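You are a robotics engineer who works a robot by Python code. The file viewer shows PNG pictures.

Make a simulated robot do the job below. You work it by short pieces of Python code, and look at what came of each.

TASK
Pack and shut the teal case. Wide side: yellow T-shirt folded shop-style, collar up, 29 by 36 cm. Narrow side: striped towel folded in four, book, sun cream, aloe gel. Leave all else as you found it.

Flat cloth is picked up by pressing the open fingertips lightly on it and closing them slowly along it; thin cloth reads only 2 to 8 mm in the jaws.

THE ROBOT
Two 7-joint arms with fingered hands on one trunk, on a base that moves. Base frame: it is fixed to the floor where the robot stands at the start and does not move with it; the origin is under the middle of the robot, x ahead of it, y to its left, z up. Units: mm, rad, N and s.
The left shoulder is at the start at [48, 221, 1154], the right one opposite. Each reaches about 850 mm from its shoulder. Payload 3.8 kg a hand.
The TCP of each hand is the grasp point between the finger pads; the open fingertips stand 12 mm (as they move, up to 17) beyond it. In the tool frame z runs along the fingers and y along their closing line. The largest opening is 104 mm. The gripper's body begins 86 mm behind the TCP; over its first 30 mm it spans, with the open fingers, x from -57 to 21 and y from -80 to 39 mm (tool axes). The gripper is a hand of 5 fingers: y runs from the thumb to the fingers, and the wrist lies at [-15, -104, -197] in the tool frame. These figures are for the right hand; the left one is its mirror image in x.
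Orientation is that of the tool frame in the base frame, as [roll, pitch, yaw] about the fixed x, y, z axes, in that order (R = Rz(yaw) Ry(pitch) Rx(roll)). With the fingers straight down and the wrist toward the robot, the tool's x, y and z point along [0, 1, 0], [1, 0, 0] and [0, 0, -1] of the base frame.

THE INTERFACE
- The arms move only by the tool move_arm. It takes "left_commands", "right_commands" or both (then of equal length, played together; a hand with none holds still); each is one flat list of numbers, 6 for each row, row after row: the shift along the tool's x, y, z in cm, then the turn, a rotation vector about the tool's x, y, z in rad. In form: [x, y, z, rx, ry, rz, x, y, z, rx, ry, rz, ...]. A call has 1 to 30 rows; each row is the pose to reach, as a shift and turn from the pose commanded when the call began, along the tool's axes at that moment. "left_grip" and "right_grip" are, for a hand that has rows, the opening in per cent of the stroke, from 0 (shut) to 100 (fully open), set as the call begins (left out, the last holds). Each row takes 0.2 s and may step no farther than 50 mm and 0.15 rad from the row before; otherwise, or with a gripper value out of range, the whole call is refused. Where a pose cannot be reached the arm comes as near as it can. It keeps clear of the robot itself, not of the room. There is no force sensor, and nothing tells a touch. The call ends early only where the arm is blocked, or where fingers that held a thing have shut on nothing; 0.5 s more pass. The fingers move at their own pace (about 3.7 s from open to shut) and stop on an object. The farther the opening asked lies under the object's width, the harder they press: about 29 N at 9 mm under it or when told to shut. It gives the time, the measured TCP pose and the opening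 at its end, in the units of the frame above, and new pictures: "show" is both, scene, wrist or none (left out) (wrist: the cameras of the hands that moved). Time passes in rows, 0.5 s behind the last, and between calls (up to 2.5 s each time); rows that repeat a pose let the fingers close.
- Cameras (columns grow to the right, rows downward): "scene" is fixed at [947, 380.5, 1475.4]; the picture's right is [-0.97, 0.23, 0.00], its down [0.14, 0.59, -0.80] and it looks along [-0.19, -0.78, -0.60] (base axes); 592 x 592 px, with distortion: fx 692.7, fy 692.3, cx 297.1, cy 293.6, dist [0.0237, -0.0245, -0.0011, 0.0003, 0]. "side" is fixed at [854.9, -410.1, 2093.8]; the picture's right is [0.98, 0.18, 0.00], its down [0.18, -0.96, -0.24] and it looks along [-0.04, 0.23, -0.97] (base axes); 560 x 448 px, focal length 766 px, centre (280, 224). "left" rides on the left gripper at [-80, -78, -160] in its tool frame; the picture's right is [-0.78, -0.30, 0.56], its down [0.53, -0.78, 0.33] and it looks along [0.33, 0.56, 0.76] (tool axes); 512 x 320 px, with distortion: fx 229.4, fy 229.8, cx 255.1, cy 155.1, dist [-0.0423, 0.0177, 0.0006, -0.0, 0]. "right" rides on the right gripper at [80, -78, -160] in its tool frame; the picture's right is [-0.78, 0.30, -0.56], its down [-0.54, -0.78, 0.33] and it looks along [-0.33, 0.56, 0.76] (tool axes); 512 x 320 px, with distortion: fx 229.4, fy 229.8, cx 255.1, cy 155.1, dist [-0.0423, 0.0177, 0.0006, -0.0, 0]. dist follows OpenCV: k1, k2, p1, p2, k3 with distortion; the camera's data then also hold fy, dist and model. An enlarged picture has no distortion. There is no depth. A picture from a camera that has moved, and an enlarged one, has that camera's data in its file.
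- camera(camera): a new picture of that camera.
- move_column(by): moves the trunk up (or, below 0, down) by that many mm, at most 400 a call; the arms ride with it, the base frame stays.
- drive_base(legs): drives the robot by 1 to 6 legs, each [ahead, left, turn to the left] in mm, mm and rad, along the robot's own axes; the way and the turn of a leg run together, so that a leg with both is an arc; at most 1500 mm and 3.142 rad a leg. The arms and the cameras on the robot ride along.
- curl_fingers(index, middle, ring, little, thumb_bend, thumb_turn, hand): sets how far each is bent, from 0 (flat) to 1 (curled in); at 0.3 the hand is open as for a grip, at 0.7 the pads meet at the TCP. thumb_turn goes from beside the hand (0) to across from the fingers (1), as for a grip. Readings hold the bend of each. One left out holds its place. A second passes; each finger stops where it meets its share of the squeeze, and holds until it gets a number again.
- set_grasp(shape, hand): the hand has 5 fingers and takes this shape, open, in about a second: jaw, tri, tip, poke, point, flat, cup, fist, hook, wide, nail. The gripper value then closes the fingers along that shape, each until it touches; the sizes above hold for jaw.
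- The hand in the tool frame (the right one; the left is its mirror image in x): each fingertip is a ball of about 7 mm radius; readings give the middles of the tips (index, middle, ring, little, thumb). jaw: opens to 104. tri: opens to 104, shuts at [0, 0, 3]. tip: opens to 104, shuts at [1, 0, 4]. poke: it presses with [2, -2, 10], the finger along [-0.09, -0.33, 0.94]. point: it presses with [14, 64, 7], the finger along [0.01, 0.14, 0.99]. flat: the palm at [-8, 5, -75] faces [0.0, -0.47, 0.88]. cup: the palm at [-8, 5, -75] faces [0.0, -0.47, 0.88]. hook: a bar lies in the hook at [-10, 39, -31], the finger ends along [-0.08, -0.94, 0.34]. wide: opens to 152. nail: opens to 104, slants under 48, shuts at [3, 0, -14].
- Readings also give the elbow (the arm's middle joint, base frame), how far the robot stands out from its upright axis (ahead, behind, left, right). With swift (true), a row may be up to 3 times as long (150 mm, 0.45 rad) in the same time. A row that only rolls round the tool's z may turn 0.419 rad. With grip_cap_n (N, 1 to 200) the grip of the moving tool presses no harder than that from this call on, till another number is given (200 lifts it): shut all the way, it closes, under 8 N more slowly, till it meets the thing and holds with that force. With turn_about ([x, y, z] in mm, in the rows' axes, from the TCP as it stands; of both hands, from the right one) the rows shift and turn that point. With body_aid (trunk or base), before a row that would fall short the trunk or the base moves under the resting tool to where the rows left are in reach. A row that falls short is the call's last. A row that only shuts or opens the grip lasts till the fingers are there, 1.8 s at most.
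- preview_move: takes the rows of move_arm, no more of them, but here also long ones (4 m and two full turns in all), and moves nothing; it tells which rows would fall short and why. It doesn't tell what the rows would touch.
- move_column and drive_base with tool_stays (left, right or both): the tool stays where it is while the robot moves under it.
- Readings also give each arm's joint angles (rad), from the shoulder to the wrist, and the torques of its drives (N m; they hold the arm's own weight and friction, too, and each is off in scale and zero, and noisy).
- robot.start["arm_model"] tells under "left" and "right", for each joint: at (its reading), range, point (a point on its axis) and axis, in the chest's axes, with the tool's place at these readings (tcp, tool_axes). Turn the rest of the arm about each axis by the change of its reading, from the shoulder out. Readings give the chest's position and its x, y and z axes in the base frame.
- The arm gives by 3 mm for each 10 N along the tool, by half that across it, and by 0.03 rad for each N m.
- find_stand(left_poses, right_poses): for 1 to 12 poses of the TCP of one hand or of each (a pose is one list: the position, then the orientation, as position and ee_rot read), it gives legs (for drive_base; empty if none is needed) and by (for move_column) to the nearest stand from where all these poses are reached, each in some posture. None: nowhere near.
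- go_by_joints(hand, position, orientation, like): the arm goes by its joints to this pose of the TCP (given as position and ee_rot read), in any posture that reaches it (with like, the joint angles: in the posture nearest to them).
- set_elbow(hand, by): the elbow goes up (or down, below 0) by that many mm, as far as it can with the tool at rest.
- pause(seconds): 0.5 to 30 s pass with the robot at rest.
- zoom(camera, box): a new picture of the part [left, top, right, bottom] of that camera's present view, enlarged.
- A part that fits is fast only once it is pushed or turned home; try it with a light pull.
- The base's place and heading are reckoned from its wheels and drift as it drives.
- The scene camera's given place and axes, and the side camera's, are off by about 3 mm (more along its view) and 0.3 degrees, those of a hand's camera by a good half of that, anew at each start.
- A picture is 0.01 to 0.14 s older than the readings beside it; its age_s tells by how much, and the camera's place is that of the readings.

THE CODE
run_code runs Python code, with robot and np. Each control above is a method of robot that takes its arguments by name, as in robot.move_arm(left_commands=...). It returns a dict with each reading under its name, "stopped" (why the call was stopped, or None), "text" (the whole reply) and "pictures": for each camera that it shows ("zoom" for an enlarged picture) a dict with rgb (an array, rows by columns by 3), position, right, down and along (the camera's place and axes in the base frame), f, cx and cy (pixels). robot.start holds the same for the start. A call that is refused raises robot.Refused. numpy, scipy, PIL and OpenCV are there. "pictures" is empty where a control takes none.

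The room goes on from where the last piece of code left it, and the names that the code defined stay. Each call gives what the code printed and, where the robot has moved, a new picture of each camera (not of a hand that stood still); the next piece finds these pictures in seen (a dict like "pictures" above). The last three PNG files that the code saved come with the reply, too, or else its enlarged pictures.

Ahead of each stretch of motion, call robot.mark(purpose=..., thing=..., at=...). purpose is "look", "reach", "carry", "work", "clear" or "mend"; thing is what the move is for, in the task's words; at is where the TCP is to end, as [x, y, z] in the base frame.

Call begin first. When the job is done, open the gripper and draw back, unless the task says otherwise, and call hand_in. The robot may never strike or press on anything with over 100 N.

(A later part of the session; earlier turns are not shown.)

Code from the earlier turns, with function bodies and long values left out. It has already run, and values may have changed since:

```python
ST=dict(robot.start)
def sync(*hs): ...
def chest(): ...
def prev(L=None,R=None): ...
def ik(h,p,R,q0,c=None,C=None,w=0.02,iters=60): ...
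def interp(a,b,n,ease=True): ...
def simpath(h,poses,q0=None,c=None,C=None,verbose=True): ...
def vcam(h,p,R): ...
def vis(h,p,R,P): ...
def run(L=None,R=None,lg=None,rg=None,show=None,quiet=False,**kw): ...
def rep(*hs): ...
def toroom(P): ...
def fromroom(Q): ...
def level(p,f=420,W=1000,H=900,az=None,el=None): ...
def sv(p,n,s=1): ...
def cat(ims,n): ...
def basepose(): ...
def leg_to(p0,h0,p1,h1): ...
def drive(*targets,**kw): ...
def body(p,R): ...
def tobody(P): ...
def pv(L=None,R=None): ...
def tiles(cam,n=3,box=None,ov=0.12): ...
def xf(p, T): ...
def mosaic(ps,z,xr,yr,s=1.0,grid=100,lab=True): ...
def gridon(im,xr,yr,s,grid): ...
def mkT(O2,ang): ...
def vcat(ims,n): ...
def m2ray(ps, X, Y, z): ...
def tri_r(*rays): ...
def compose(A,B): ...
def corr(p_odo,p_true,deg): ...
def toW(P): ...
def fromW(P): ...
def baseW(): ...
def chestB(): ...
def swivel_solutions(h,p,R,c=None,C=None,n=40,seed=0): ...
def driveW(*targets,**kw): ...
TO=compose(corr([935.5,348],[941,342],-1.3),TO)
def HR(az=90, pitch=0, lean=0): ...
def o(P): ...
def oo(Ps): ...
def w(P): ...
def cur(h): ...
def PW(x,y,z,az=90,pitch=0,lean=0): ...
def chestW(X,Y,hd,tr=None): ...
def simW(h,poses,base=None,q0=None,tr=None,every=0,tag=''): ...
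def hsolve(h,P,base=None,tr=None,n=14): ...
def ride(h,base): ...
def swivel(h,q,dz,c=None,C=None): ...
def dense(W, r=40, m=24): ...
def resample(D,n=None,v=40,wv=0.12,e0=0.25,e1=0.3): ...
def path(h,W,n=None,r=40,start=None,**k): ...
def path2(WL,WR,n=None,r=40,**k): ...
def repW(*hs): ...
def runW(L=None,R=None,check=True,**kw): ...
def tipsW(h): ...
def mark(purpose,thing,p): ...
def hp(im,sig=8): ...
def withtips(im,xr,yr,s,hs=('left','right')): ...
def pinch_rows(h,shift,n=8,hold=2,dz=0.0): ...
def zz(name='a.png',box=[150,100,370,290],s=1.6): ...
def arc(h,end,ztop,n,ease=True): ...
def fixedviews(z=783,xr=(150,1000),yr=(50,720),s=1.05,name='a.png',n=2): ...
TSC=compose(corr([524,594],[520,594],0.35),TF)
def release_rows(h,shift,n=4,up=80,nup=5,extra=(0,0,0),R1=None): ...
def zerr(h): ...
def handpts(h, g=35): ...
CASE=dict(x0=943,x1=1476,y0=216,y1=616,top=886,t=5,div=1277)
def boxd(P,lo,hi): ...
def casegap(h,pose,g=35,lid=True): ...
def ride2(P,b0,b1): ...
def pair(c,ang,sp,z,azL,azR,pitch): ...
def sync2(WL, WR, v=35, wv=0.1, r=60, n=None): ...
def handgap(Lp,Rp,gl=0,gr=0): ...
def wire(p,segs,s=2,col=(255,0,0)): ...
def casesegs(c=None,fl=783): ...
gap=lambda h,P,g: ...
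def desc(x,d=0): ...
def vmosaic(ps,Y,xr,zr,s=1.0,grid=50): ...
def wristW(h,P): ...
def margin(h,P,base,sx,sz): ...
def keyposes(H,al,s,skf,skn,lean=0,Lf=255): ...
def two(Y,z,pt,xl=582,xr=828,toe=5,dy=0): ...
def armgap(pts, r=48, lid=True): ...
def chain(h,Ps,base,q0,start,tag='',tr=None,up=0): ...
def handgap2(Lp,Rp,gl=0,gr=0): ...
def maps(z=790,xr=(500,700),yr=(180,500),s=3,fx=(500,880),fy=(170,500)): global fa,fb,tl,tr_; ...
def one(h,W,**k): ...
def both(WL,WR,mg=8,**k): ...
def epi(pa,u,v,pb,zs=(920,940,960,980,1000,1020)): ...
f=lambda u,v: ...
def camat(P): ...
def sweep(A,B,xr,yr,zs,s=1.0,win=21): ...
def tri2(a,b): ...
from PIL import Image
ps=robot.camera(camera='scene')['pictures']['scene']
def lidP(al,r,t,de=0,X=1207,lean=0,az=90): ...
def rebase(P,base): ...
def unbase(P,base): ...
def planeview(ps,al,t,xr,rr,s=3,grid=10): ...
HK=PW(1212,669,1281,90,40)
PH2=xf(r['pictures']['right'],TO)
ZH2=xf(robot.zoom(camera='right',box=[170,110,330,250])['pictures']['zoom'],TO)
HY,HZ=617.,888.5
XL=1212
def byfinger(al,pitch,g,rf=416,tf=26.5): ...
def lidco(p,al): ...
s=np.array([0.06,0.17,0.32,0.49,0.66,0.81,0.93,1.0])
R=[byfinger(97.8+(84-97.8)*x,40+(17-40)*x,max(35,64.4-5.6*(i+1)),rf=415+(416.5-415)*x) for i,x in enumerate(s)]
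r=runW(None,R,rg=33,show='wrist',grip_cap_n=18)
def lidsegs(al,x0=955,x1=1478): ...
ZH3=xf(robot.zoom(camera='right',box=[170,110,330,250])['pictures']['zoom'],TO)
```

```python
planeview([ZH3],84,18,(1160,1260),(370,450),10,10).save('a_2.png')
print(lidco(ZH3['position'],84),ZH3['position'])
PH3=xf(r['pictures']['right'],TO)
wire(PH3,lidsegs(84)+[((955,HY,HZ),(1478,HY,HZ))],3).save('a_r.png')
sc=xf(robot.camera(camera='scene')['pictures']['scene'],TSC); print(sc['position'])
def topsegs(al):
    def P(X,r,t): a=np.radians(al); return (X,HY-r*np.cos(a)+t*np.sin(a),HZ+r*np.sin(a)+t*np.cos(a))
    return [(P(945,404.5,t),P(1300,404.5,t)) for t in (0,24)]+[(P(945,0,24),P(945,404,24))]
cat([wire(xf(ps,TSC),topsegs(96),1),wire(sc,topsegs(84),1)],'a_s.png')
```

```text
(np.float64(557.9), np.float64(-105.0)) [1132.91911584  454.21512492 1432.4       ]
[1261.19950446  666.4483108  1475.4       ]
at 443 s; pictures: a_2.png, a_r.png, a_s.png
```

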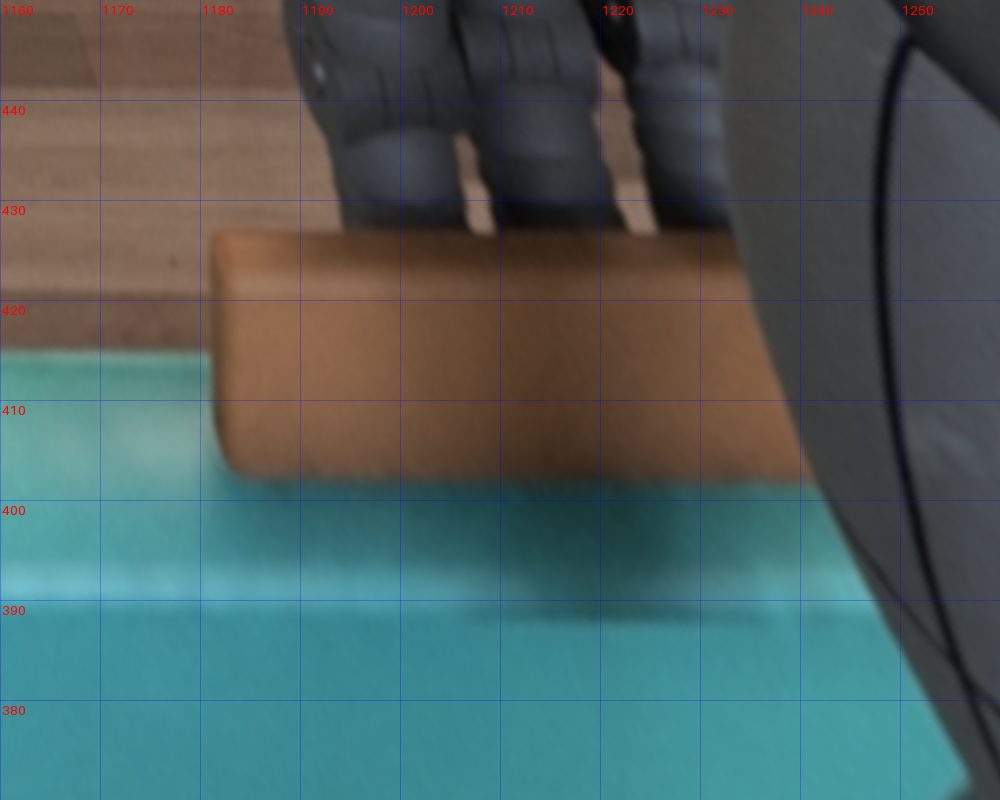

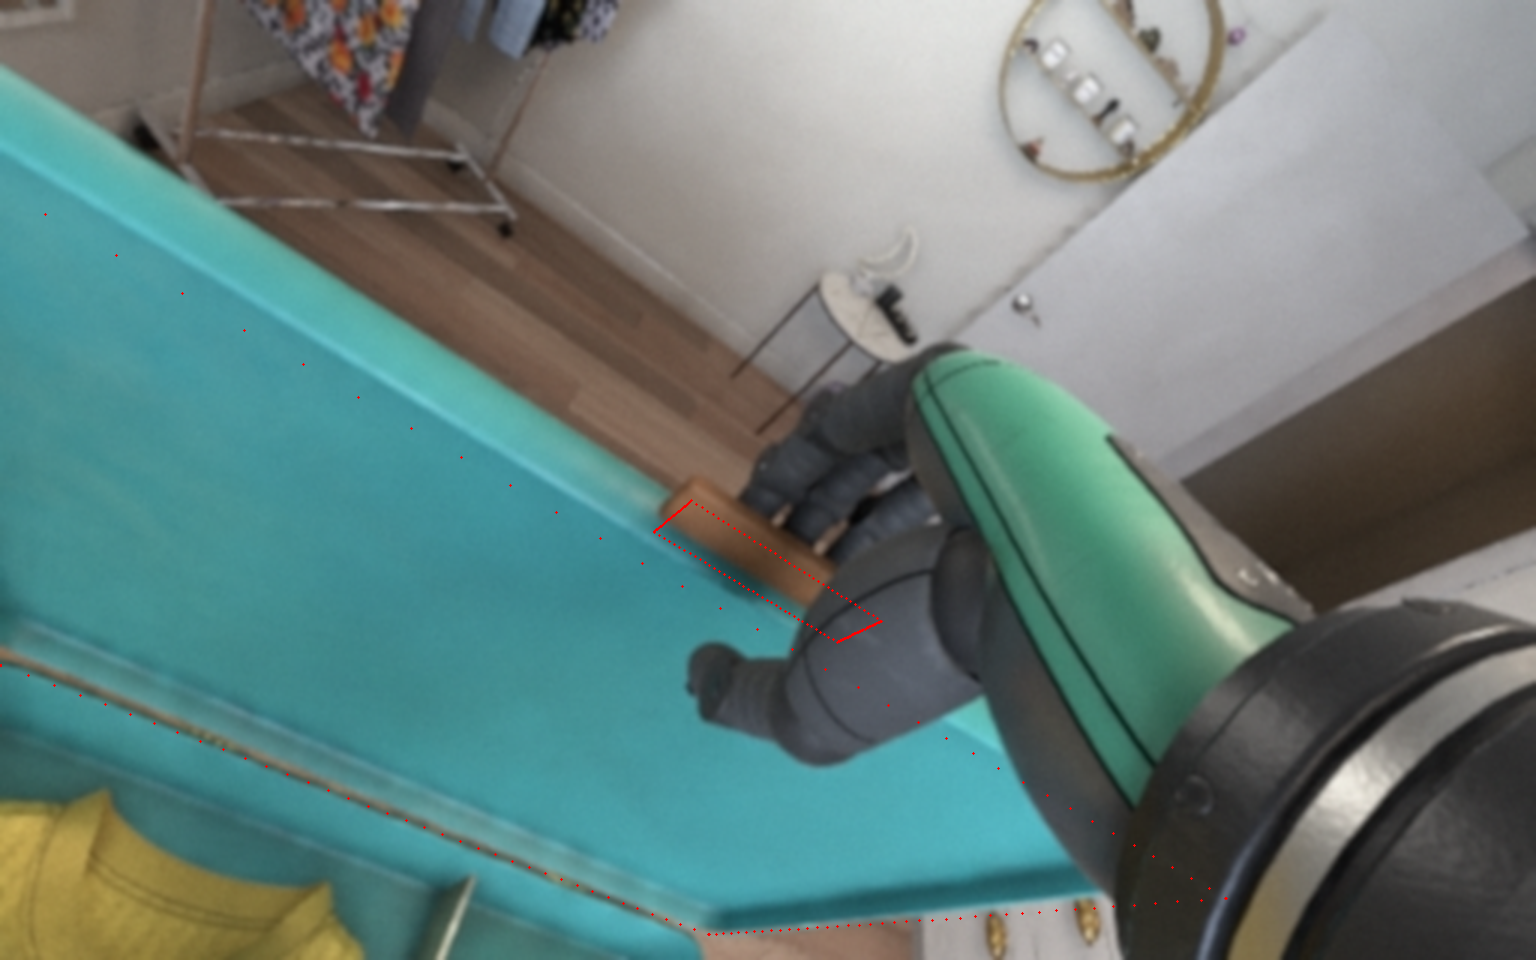

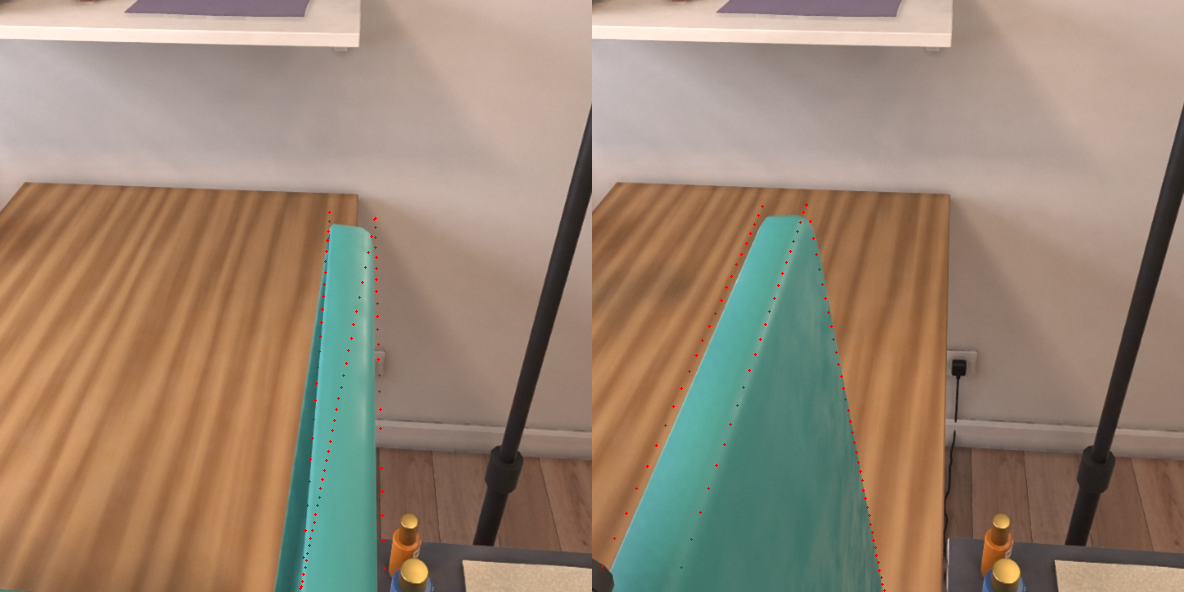

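```python
RT_=422; TT=15
als=[83.5,82.6,81.5,80.2,78.5,76,72.8,69.4,66,63,61,60]
rs=[419.5,421.5]+[RT_]*10
des=[10,8.5,7.5,7,6.5,6,5.5,5,4.5,4,4,4]
ts=[5,8,11,13,15]+[TT]*7
R=[lidP(a,r_,t_,d_,XL) for a,r_,t_,d_ in zip(als,rs,ts,des)]
print(lidco(cur('right')[0],84),[P[0].round(1).tolist() for P in R])
mark('work','lid of the teal case',R[-1][0])
r=runW(None,R,rg=0,show='wrist',grip_cap_n=14)
print([lidco(t,60) for t in tipsW('right')])
def lidsegs(al,x0=955,x1=1478):
    def P(X,r,t): a=np.radians(al); return (X,HY-r*np.cos(a)+t*np.sin(a),HZ+r*np.sin(a)+t*np.cos(a))
    return [(P(x0,408,4),P(x1,408,4)),(P(x0,2,0),P(x0,408,4)),(P(x1,2,0),P(x1,408,4)),(P(1183,428,12),P(1253,428,12)),(P(1183,408,12),P(1183,428,12)),(P(1253,408,12),P(1253,428,12)),(P(1183,408,12),P(1253,408,12))]
ZH4=xf(robot.zoom(camera='right',box=[170,110,330,250])['pictures']['zoom'],TO)
wire(ZH4,lidsegs(60),3).save('a_z.png')
```

```text
(np.float64(415.8), np.float64(1.7)) [[1212.0, 574.5, 1305.9], [1212.0, 570.6, 1307.5], [1212.0, 565.5, 1307.5], [1212.0, 558.0, 1306.6], [1212.0, 547.6, 1305.0], [1212.0, 529.5, 1301.6], [1212.0, 506.5, 1296.1], [1212.0, 482.6, 1288.8], [1212.0, 459.1, 1280.1], [1212.0, 438.8, 1271.3], [1212.0, 425.5, 1264.9], [1212.0, 419.0, 1261.5]]
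{"right joints allow a turn about the tool's z of": [0.873, -2.269]}
right W [1212.6  418.9 1261.2] err [ 0.6 -0.1 -0.3] [ 0.001  0.006 -0.003] w 12.7 q [ 1.38  1.74 -0.7   2.07  0.9  -1.3   0.94] elb [1462.   54. 1207.] t 445.4
[(np.float64(420.0), np.float64(33.0)), (np.float64(419.7), np.float64(33.7)), (np.float64(423.5), np.float64(34.8)), (np.float64(435.6), np.float64(31.4)), (np.float64(421.9), np.float64(16.3))]
at 445 s; pictures: scene, right, side, a_z.png
```

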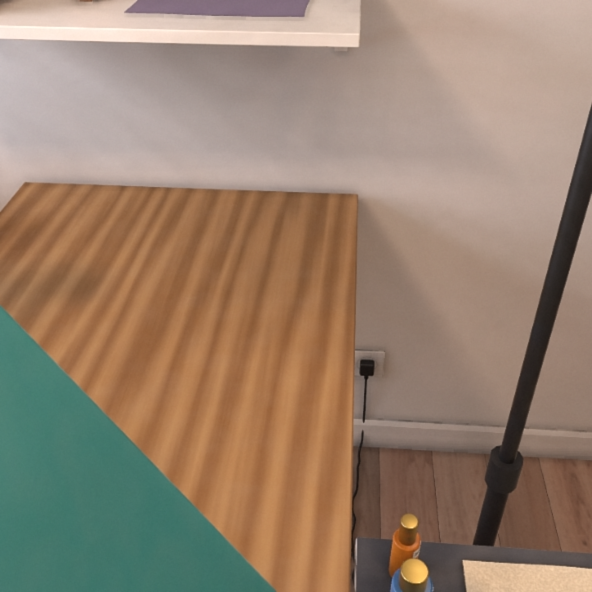

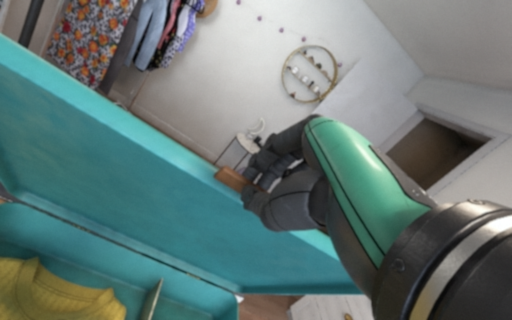

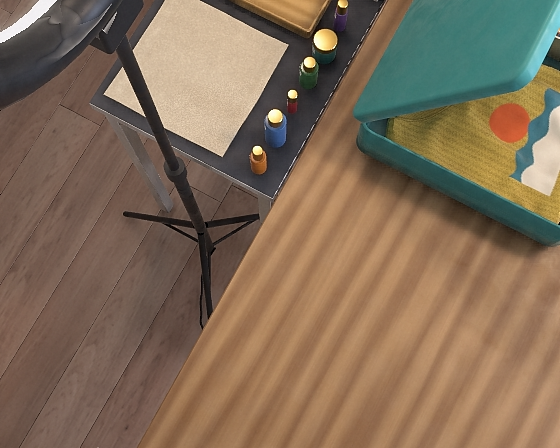

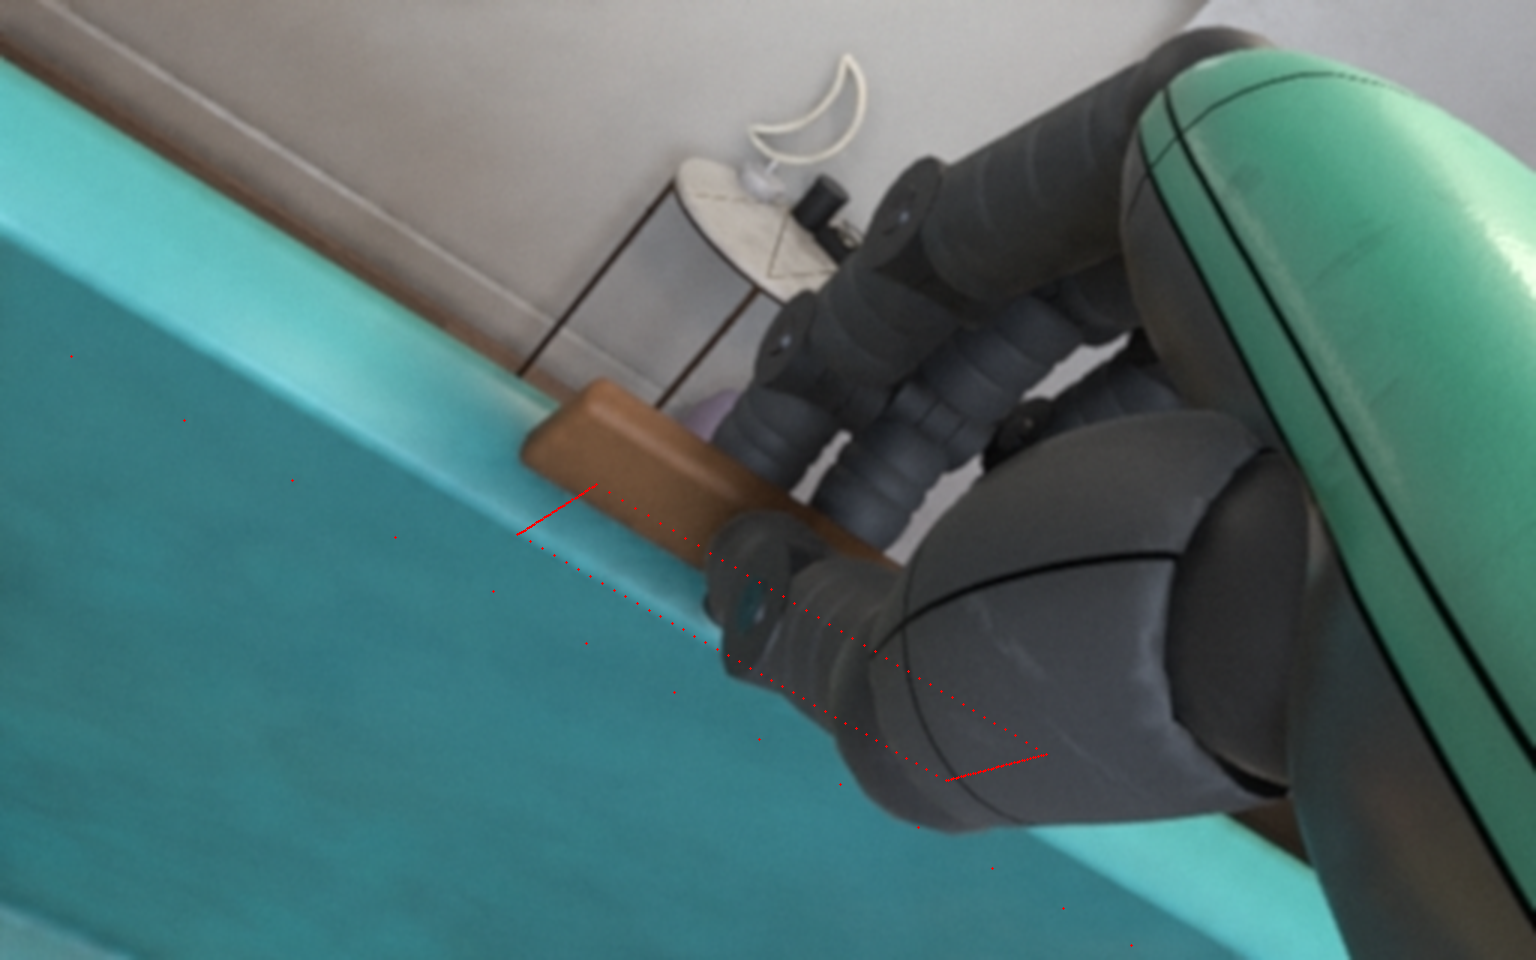

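```python
planeview([ZH4],60,22,(1160,1260),(370,450),10,10).save('a_2.png')
print(lidco(ZH4['position'],60),ST['right_fingertips'],ST['right_bend'],ST['right_joint torques'])
PH4=xf(r['pictures']['right'],TO)
wire(PH4,lidsegs(61.3)+[((955,HY,HZ),(1478,HY,HZ))]+casesegs(),3).save('a_r.png')
```

```text
(np.float64(576.1), np.float64(-73.8)) [[6.4, 18.0, 3.2], [-10.7, 18.7, 3.4], [-27.8, 20.2, -0.4], [-42.4, 17.8, -12.8], [1.3, 1.5, 0.1]] [0.62, 0.61, 0.61, 0.64, 0.74, 1.0] [4.66, 2.81, 6.33, -1.76, -0.9, 0.88, -0.08]
at 445 s; pictures: a_2.png, a_r.png
```

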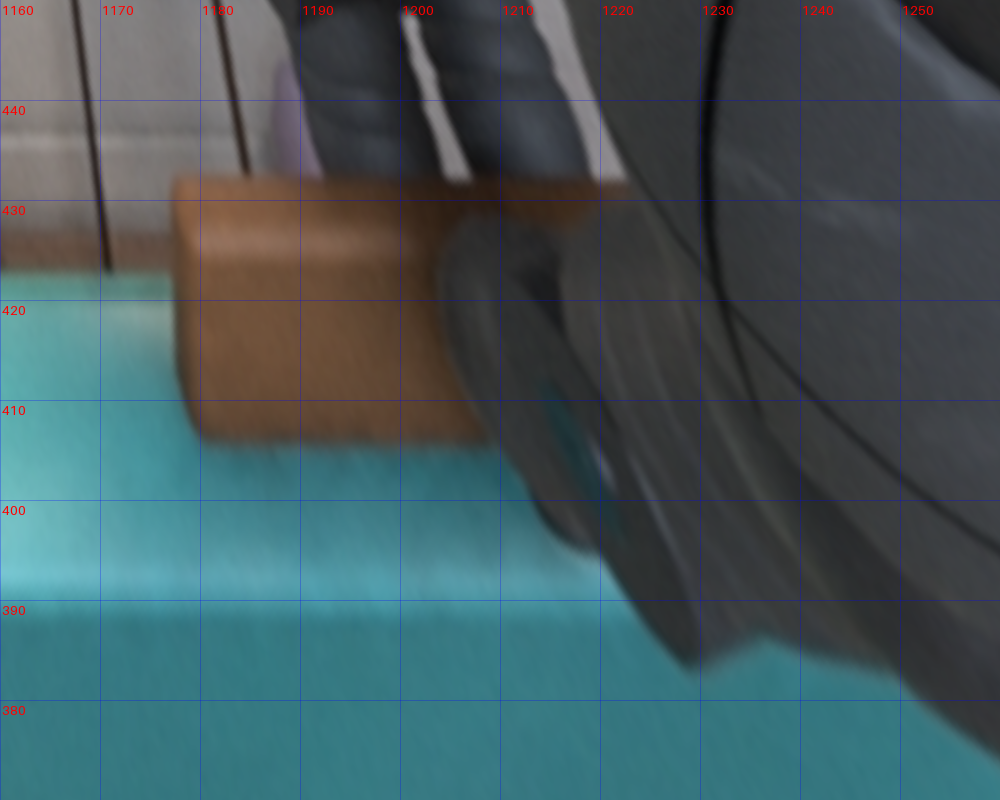

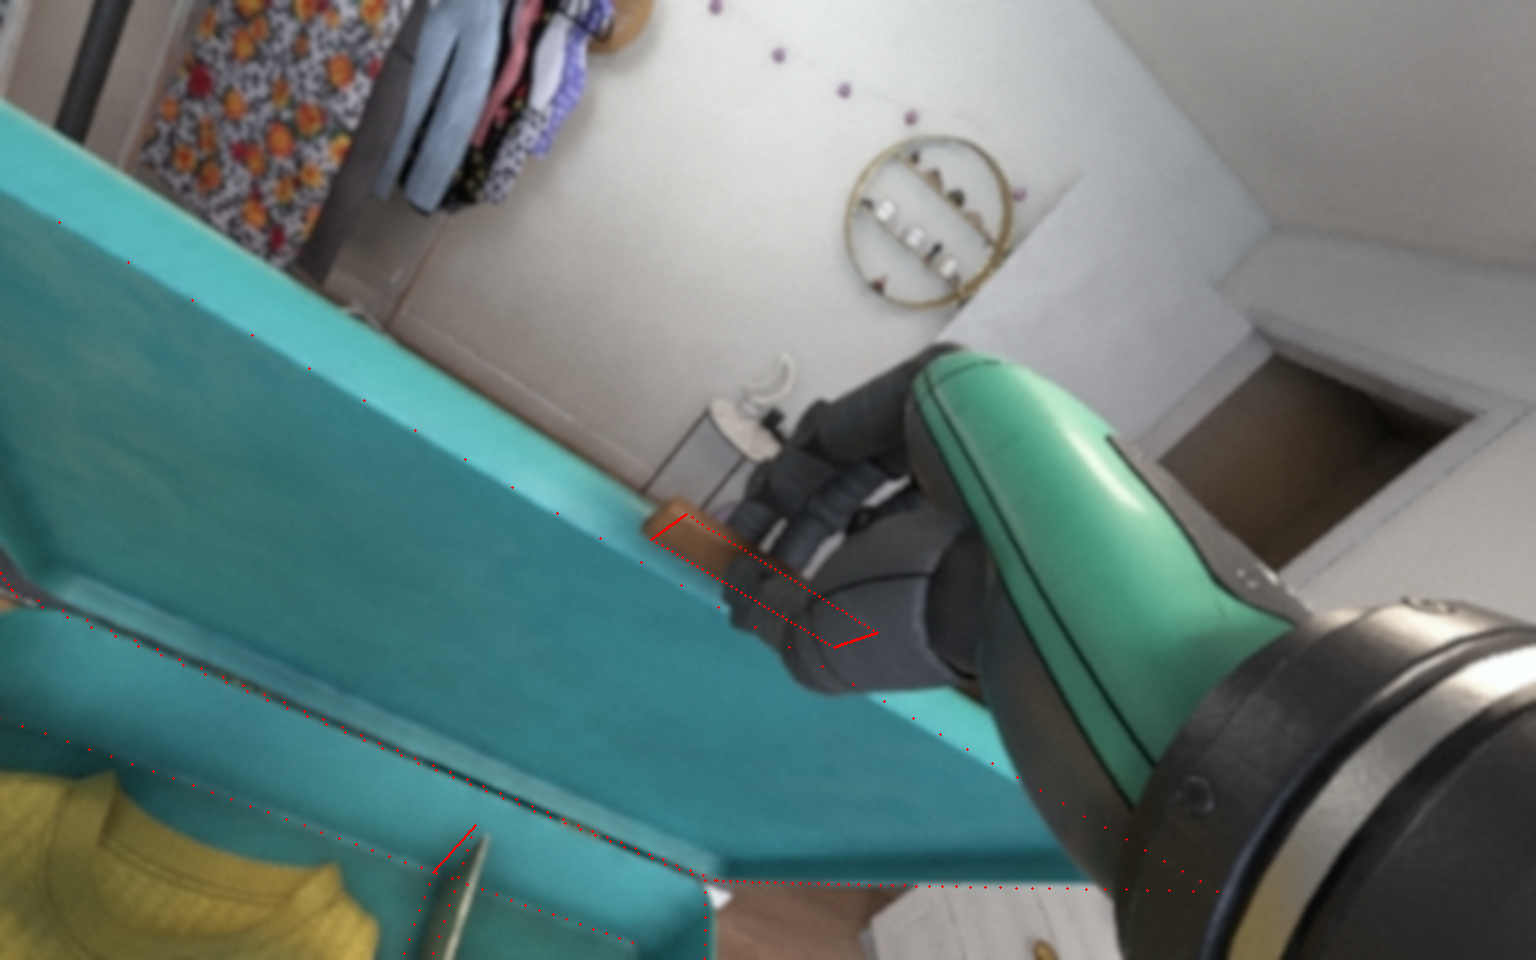

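```python
R=[lidP(a,r_,TT,4,XL) for a,r_ in zip([59.3,58,56.7,56,56],[420,417,414,413,415.5])]
mark('work','lid of the teal case',R[-1][0])
r=runW(None,R,show='wrist',grip_cap_n=4)
print([lidco(t,56) for t in tipsW('right')],ST['right_fingertips'])
ZH5=xf(robot.zoom(camera='right',box=[170,110,330,250])['pictures']['zoom'],TO)
tt=lidco(tipsW('right')[4],56)[1]+5.7
planeview([ZH5],56,tt,(1160,1260),(370,450),10,10).save('a_2.png'); print(tt,lidco(ZH5['position'],56))
Image.fromarray(ZH5['rgb']).resize((1536,960),Image.LANCZOS).save('a_z.png')
```

```text
{"right joints allow a turn about the tool's z of": [0.873, -2.269]}
right W [1212.7  396.7 1240.9] err [ 0.7 -0.4 -0.5] [-0.002  0.003 -0.001] w 11.4 q [ 1.39  1.89 -0.79  2.23  0.84 -1.19  1.09] elb [1480.   16. 1218.] t 446.7
[(np.float64(413.2), np.float64(32.6)), (np.float64(413.9), np.float64(34.4)), (np.float64(416.9), np.float64(33.8)), (np.float64(429.3), np.float64(31.2)), (np.float64(413.4), np.float64(13.1))] [[6.0, 18.0, 3.4], [-11.0, 19.9, 2.8], [-28.8, 19.5, -0.2], [-42.4, 17.8, -12.8], [0.0, -1.4, 1.8]]
18.8 (np.float64(570.0), np.float64(-73.9))
at 447 s; pictures: scene, right, side, a_2.png, a_z.png
```

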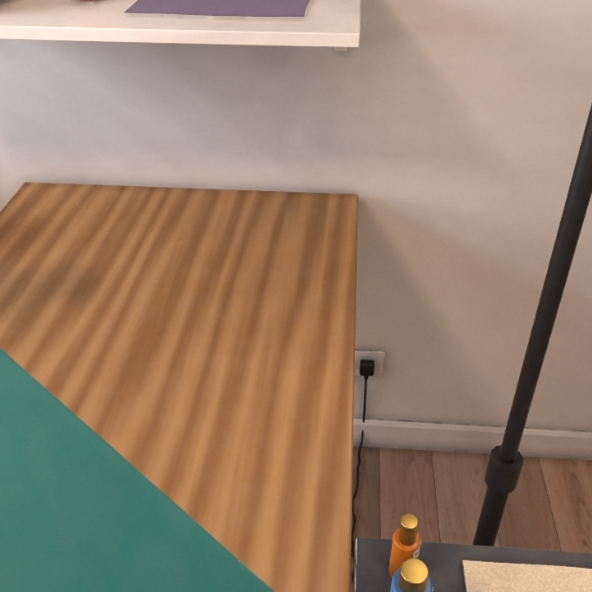

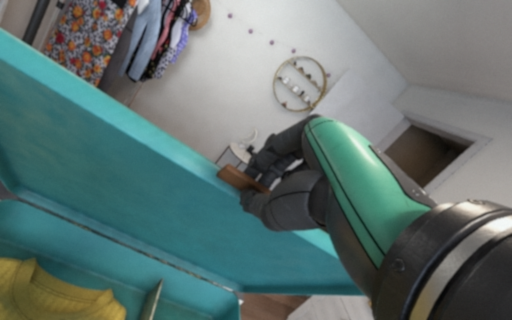

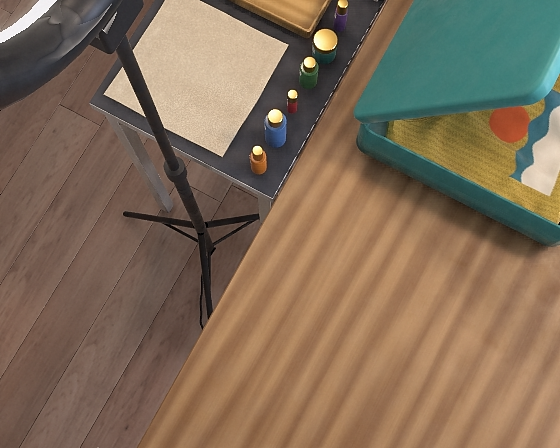

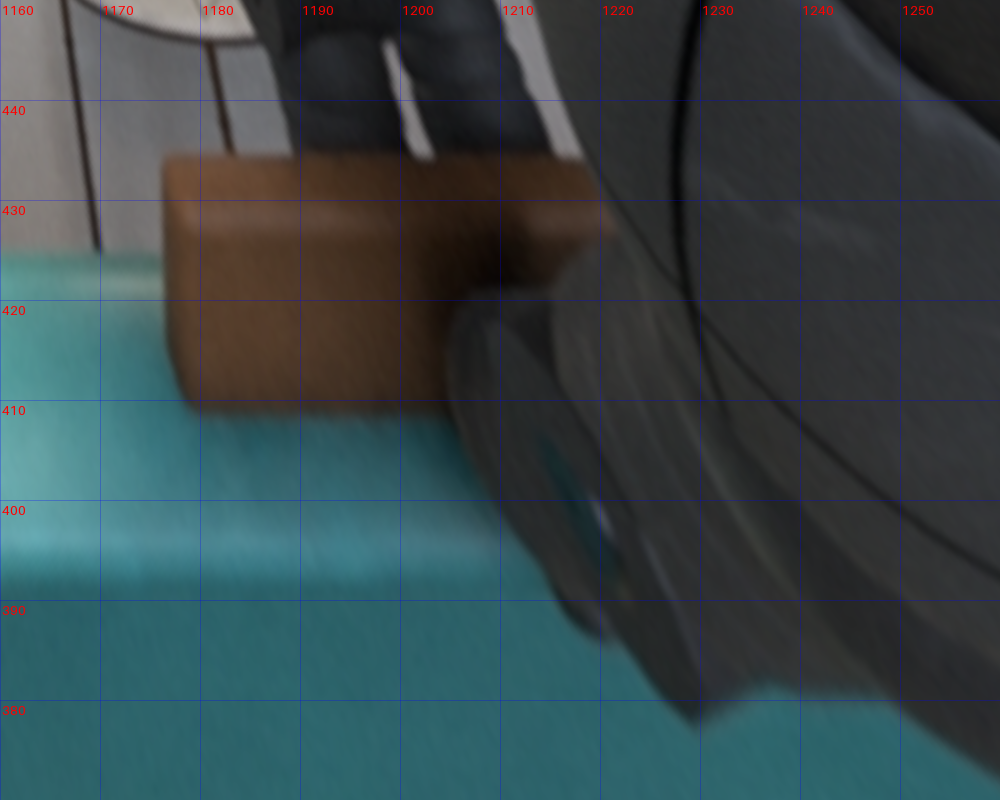

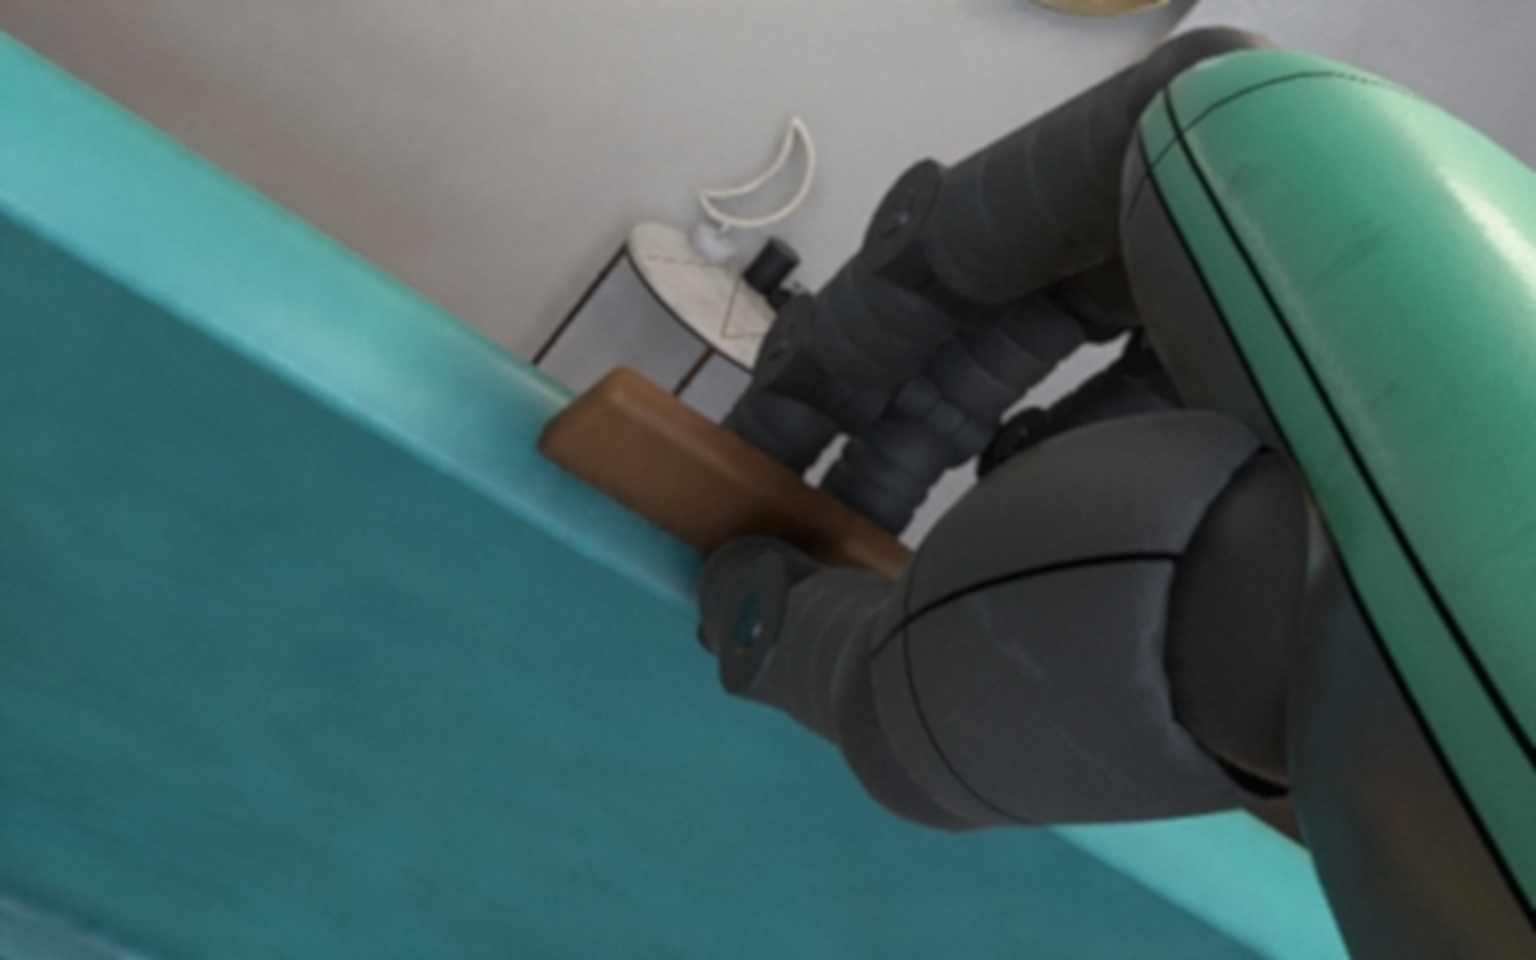

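```python
R=[lidP(55.3,415.5,TT,4,XL),lidP(55,415.5,TT,4,XL)]
mark('work','lid of the teal case',R[-1][0])
r=runW(None,R,grip_cap_n=11)
keepR=cur('right')
b,hd=baseW()
r=driveW((b[0],b[1]-240,hd),tool_stays='right'); sync(); repW()
print(r['text'][-300:] if r['stopped'] else '', (cur('right')[0]-keepR[0]).round(1),[lidco(t,55) for t in tipsW('right')])
ZH6=xf(robot.zoom(camera='right',box=[170,110,330,250])['pictures']['zoom'],TO)
tt=lidco(tipsW('right')[4],55)[1]+6
planeview([ZH6],55,tt,(1160,1260),(370,450),10,10).save('a_2.png'); print(tt,lidco(ZH6['position'],55))
PH6=xf(robot.camera(camera='right')['pictures']['right'],TO)
wire(PH6,lidsegs(56.3)+[((955,HY,HZ),(1478,HY,HZ))]+casesegs(),3).save('a_r.png')
```

```text
{"right joints allow a turn about the tool's z of": [0.873, -2.443]}
right W [1212.5  390.3 1237.3] err [ 0.5 -0.7 -0.2] [0.002 0.004 0.001] w 9.9 q [ 1.4   1.93 -0.82  2.27  0.82 -1.16  1.13] elb [1484.    6. 1220.] t 448.0
legs [[-197.138, 136.882, 0.0]]
stopped None baseW [1049. -495.] 124.8 t 453.6
left W [ 604.4 -113.8 1041.2] err [0. 0. 0.] [0. 0. 0.] w 44.9 q [ 1.02  0.76 -0.76  2.05  0.51 -1.43  0.86] elb [ 585. -538. 1057.] t 453.6
right W [1211.7  387.8 1236.1] err [0. 0. 0.] [0. 0. 0.] w 9.4 q [ 1.46  1.19 -0.79  1.23  0.59 -0.92  0.6 ] elb [1352.  -80. 1171.] t 453.6
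 [-0.3 -3.1 -1.4] [(np.float64(414.0), np.float64(29.1)), (np.float64(415.0), np.float64(30.1)), (np.float64(417.2), np.float64(28.5)), (np.float64(430.7), np.float64(28.1)), (np.float64(415.1), np.float64(12.0))]
18.0 (np.float64(570.4), np.float64(-77.1))
at 454 s; pictures: scene, right, left, side, a_2.png, a_r.png
```

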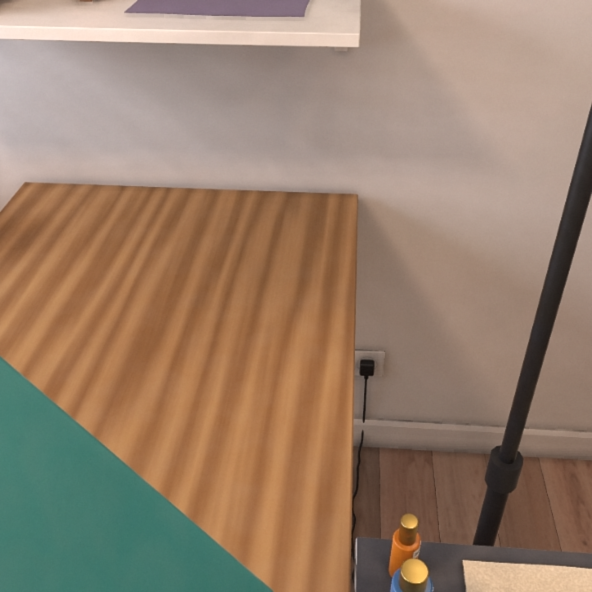

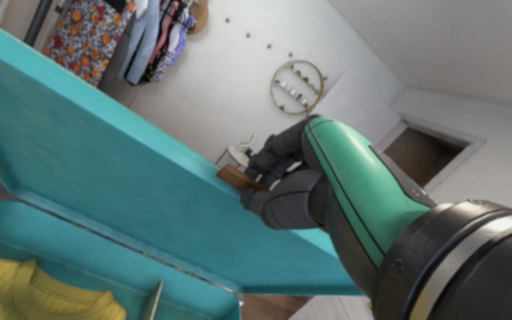

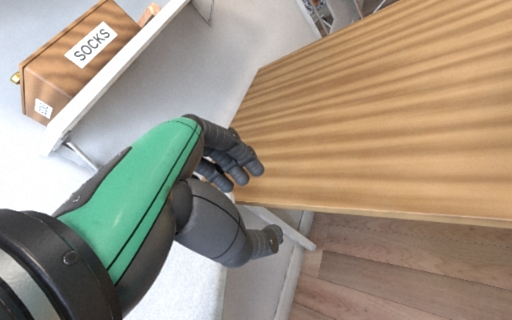

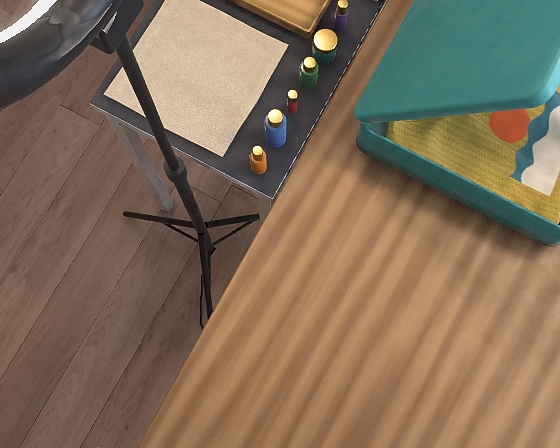

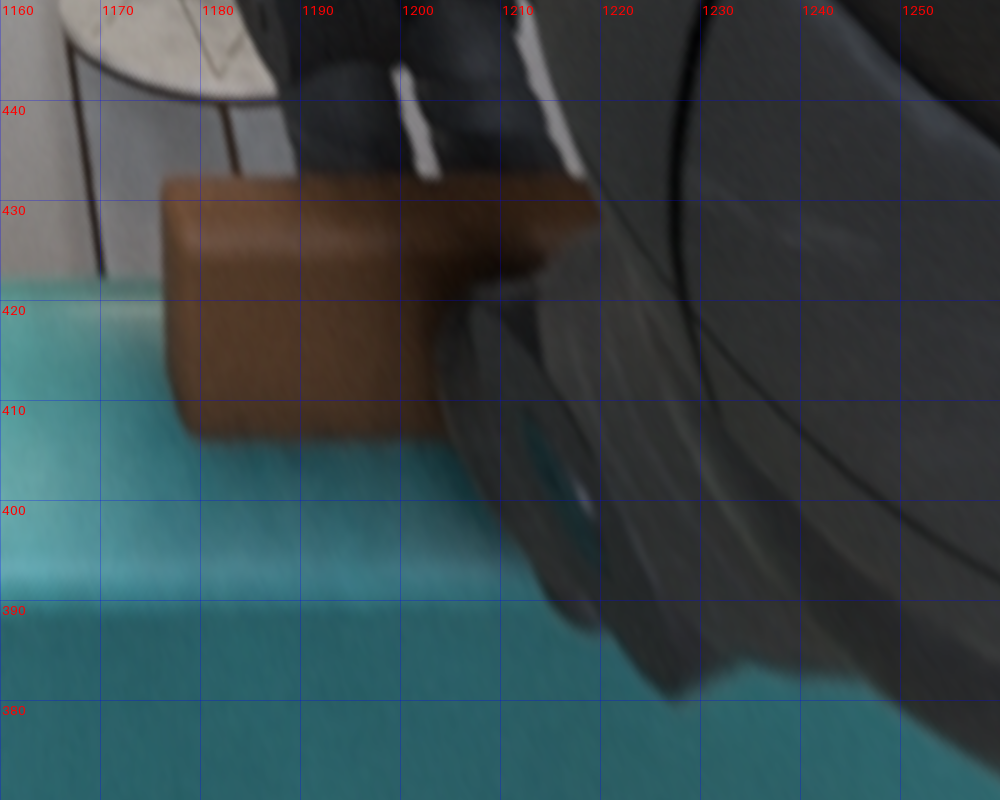

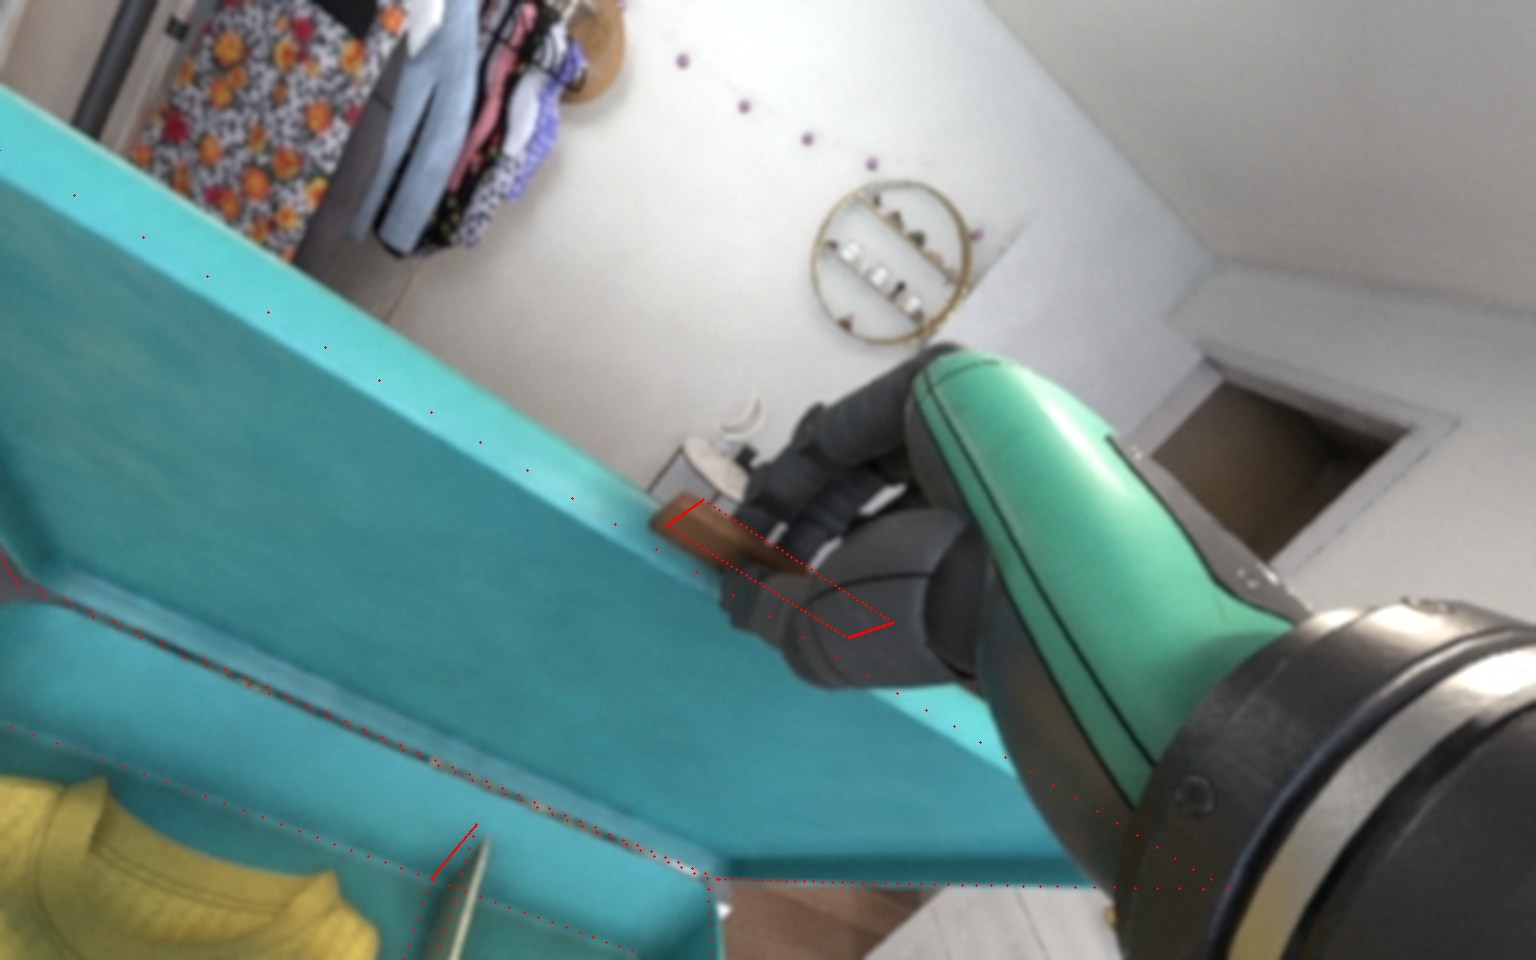

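```python
n=17
vel=np.array([.35,.7,1,1,1,1,1,1,1,1,1,1,.9,.7,.45,.25,.12]); s=np.cumsum(vel)/vel.sum()
R=[lidP(55*(1-x),416.3+(418.5-416.3)*x,12+(6-12)*x,4+(-17-4)*x,XL) for x in s]
print(lidco(cur('right')[0],55),R[-1][0],wristW('right',R[-1]))
print(pv(None,oo(R))); o_=simW('right',R,every=3)
print([armgap(x[1],lid=False) for x in o_][-4:])
S=handpts('right',8); P=R[-1][0]+S[:,:3]@R[-1][1].T; print((P[:,2]-S[:,3]).min(), np.c_[P,S[:,3]].round()[16:])
cat([mosaic([p],886,(940,1500),(560,680),2,20) for p in (PH4,)],'a_1.png'); cat([mosaic([p],886,(940,1500),(560,680),2,20) for p in (PH6,)],'a_2.png')
```

```text
(np.float64(416.2), np.float64(11.6)) [1212.   198.5  894.5] [1227.          -20.29869422  852.64153121]
True
 right 2 tcp [1212.  339. 1199.] q [ 1.21  1.46 -0.81  1.6   0.47 -0.85  1.01] err 0.1 elb [1413. -128. 1172.] wr [1227.  127. 1268.]
 right 5 tcp [1212.  278. 1132.] q [ 1.02  1.73 -0.99  1.95  0.   -0.86  1.69] err 0.1 elb [1454. -178. 1204.] wr [1227.   59. 1172.]
 right 8 tcp [1212.  233. 1054.] q [ 0.92  1.75 -1.24  2.07 -0.48 -1.09  2.13] err 0.1 elb [1456. -182. 1203.] wr [1227.   10. 1065.]
 right 11 tcp [1212.  206.  967.] q [ 0.79  1.58 -1.41  1.96 -0.81 -1.37  2.35] err 0.1 elb [1438. -155. 1160.] wr [1227.  -16.  949.]
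 right 14 tcp [1212.  199.  906.] q [ 0.71  1.39 -1.48  1.74 -0.96 -1.53  2.46] err 0.1 elb [1413. -138. 1112.] wr [1227.  -21.  867.]
 right 16 tcp [1212.  198.  894.] q [ 0.7   1.35 -1.49  1.69 -0.97 -1.55  2.49] err 0.2 elb [1408. -136. 1102.] wr [1227.  -21.  852.]
[{'table': 61}, {'table': 43}, {'table': 33}, {'table': 28}]
804.6415312102234 [[1212.  198.  883.    8.]
 [1212.  170.  876.   10.]
 [1209.  135.  875.   14.]
 [1209.   98.  875.   19.]
 [1250.  101.  919.   20.]
 [1210.  101.  919.   20.]
 [1250.   71.  887.   20.]
 [1212.   69.  882.   21.]
 [1227.   33.  872.   42.]
 [1227.  -20.  853.   48.]
 [1120.   14.  865.   24.]
 [1162.    6.  864.   14.]]
at 454 s; pictures: scene, side, a_1.png, a_2.png
```

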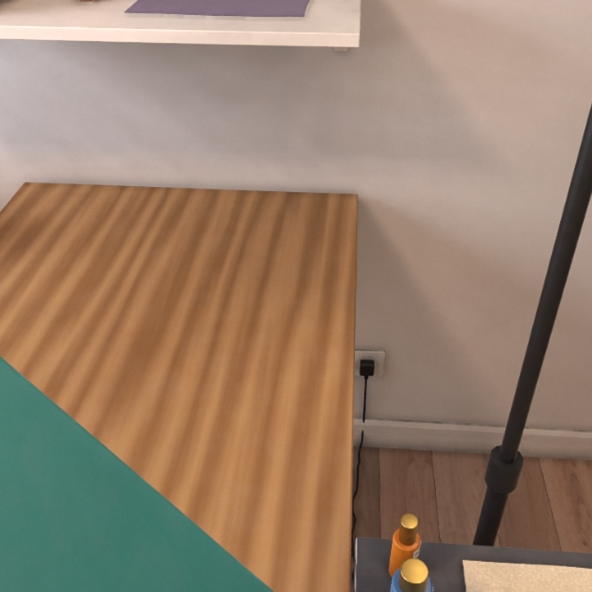

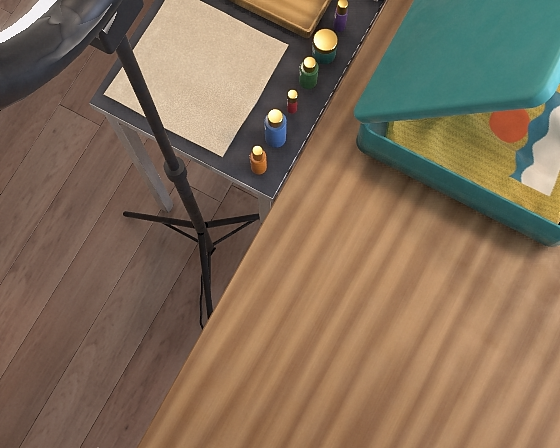

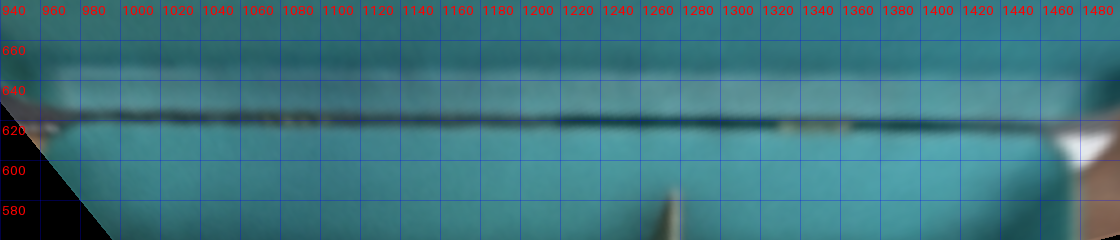

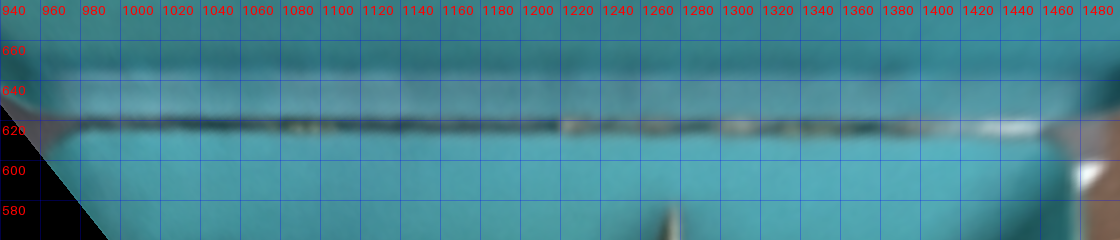

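```python
def arcP(al):
    x=1-al/55.; return lidP(al,416.3+(419.5-416.3)*x,12+(7-12)*x,4+(-23-4)*x,XL)
vel=np.array([.35,.7,1,1,1,1,1,1,1,1,1,.9,.65,.35]); s=np.cumsum(vel)/vel.sum()
R=[arcP(55+(7-55)*x) for x in s]
mark('work','lid of the teal case',arcP(0)[0])
r=runW(None,R,show='wrist')
print([lidco(t,7) for t in tipsW('right')],ST['right_fingertips'],ST['right_joint torques'])
ZH7=xf(robot.zoom(camera='right',box=[170,110,330,250])['pictures']['zoom'],TO)
tt=lidco(tipsW('right')[4],7)[1]+6
planeview([ZH7],7,tt,(1160,1260),(370,450),10,10).save('a_2.png'); print(tt,lidco(ZH7['position'],7))
PH7=xf(r['pictures']['right'],TO)
wire(PH7,casesegs(dict(CASE,x0=950,x1=1474,y0=212))[:4],3).save('a_r.png')
```

```text
{"right joints allow a turn about the tool's z of": [1.222, -2.618]}
right W [1210.   196.7  947.9] err [-2.  -5.3  0.7] [0.002 0.002 0.004] w 10.1 q [ 0.77  1.57 -1.42  1.98 -0.78 -1.37  2.35] elb [1438. -154. 1159.] t 456.7
[(np.float64(416.9), np.float64(21.4)), (np.float64(416.1), np.float64(22.6)), (np.float64(419.2), np.float64(22.6)), (np.float64(431.0), np.float64(28.5)), (np.float64(422.8), np.float64(5.1))] [[6.4, 15.3, 2.6], [-11.5, 16.8, 2.9], [-27.9, 15.8, -0.1], [-42.2, 17.4, -13.3], [0.7, -1.9, 2.4]] [5.49, 8.75, 6.09, -1.32, -0.43, -0.77, -0.12]
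11.1 (np.float64(601.7), np.float64(-12.3))
at 457 s; pictures: scene, right, side, a_2.png, a_r.png
```

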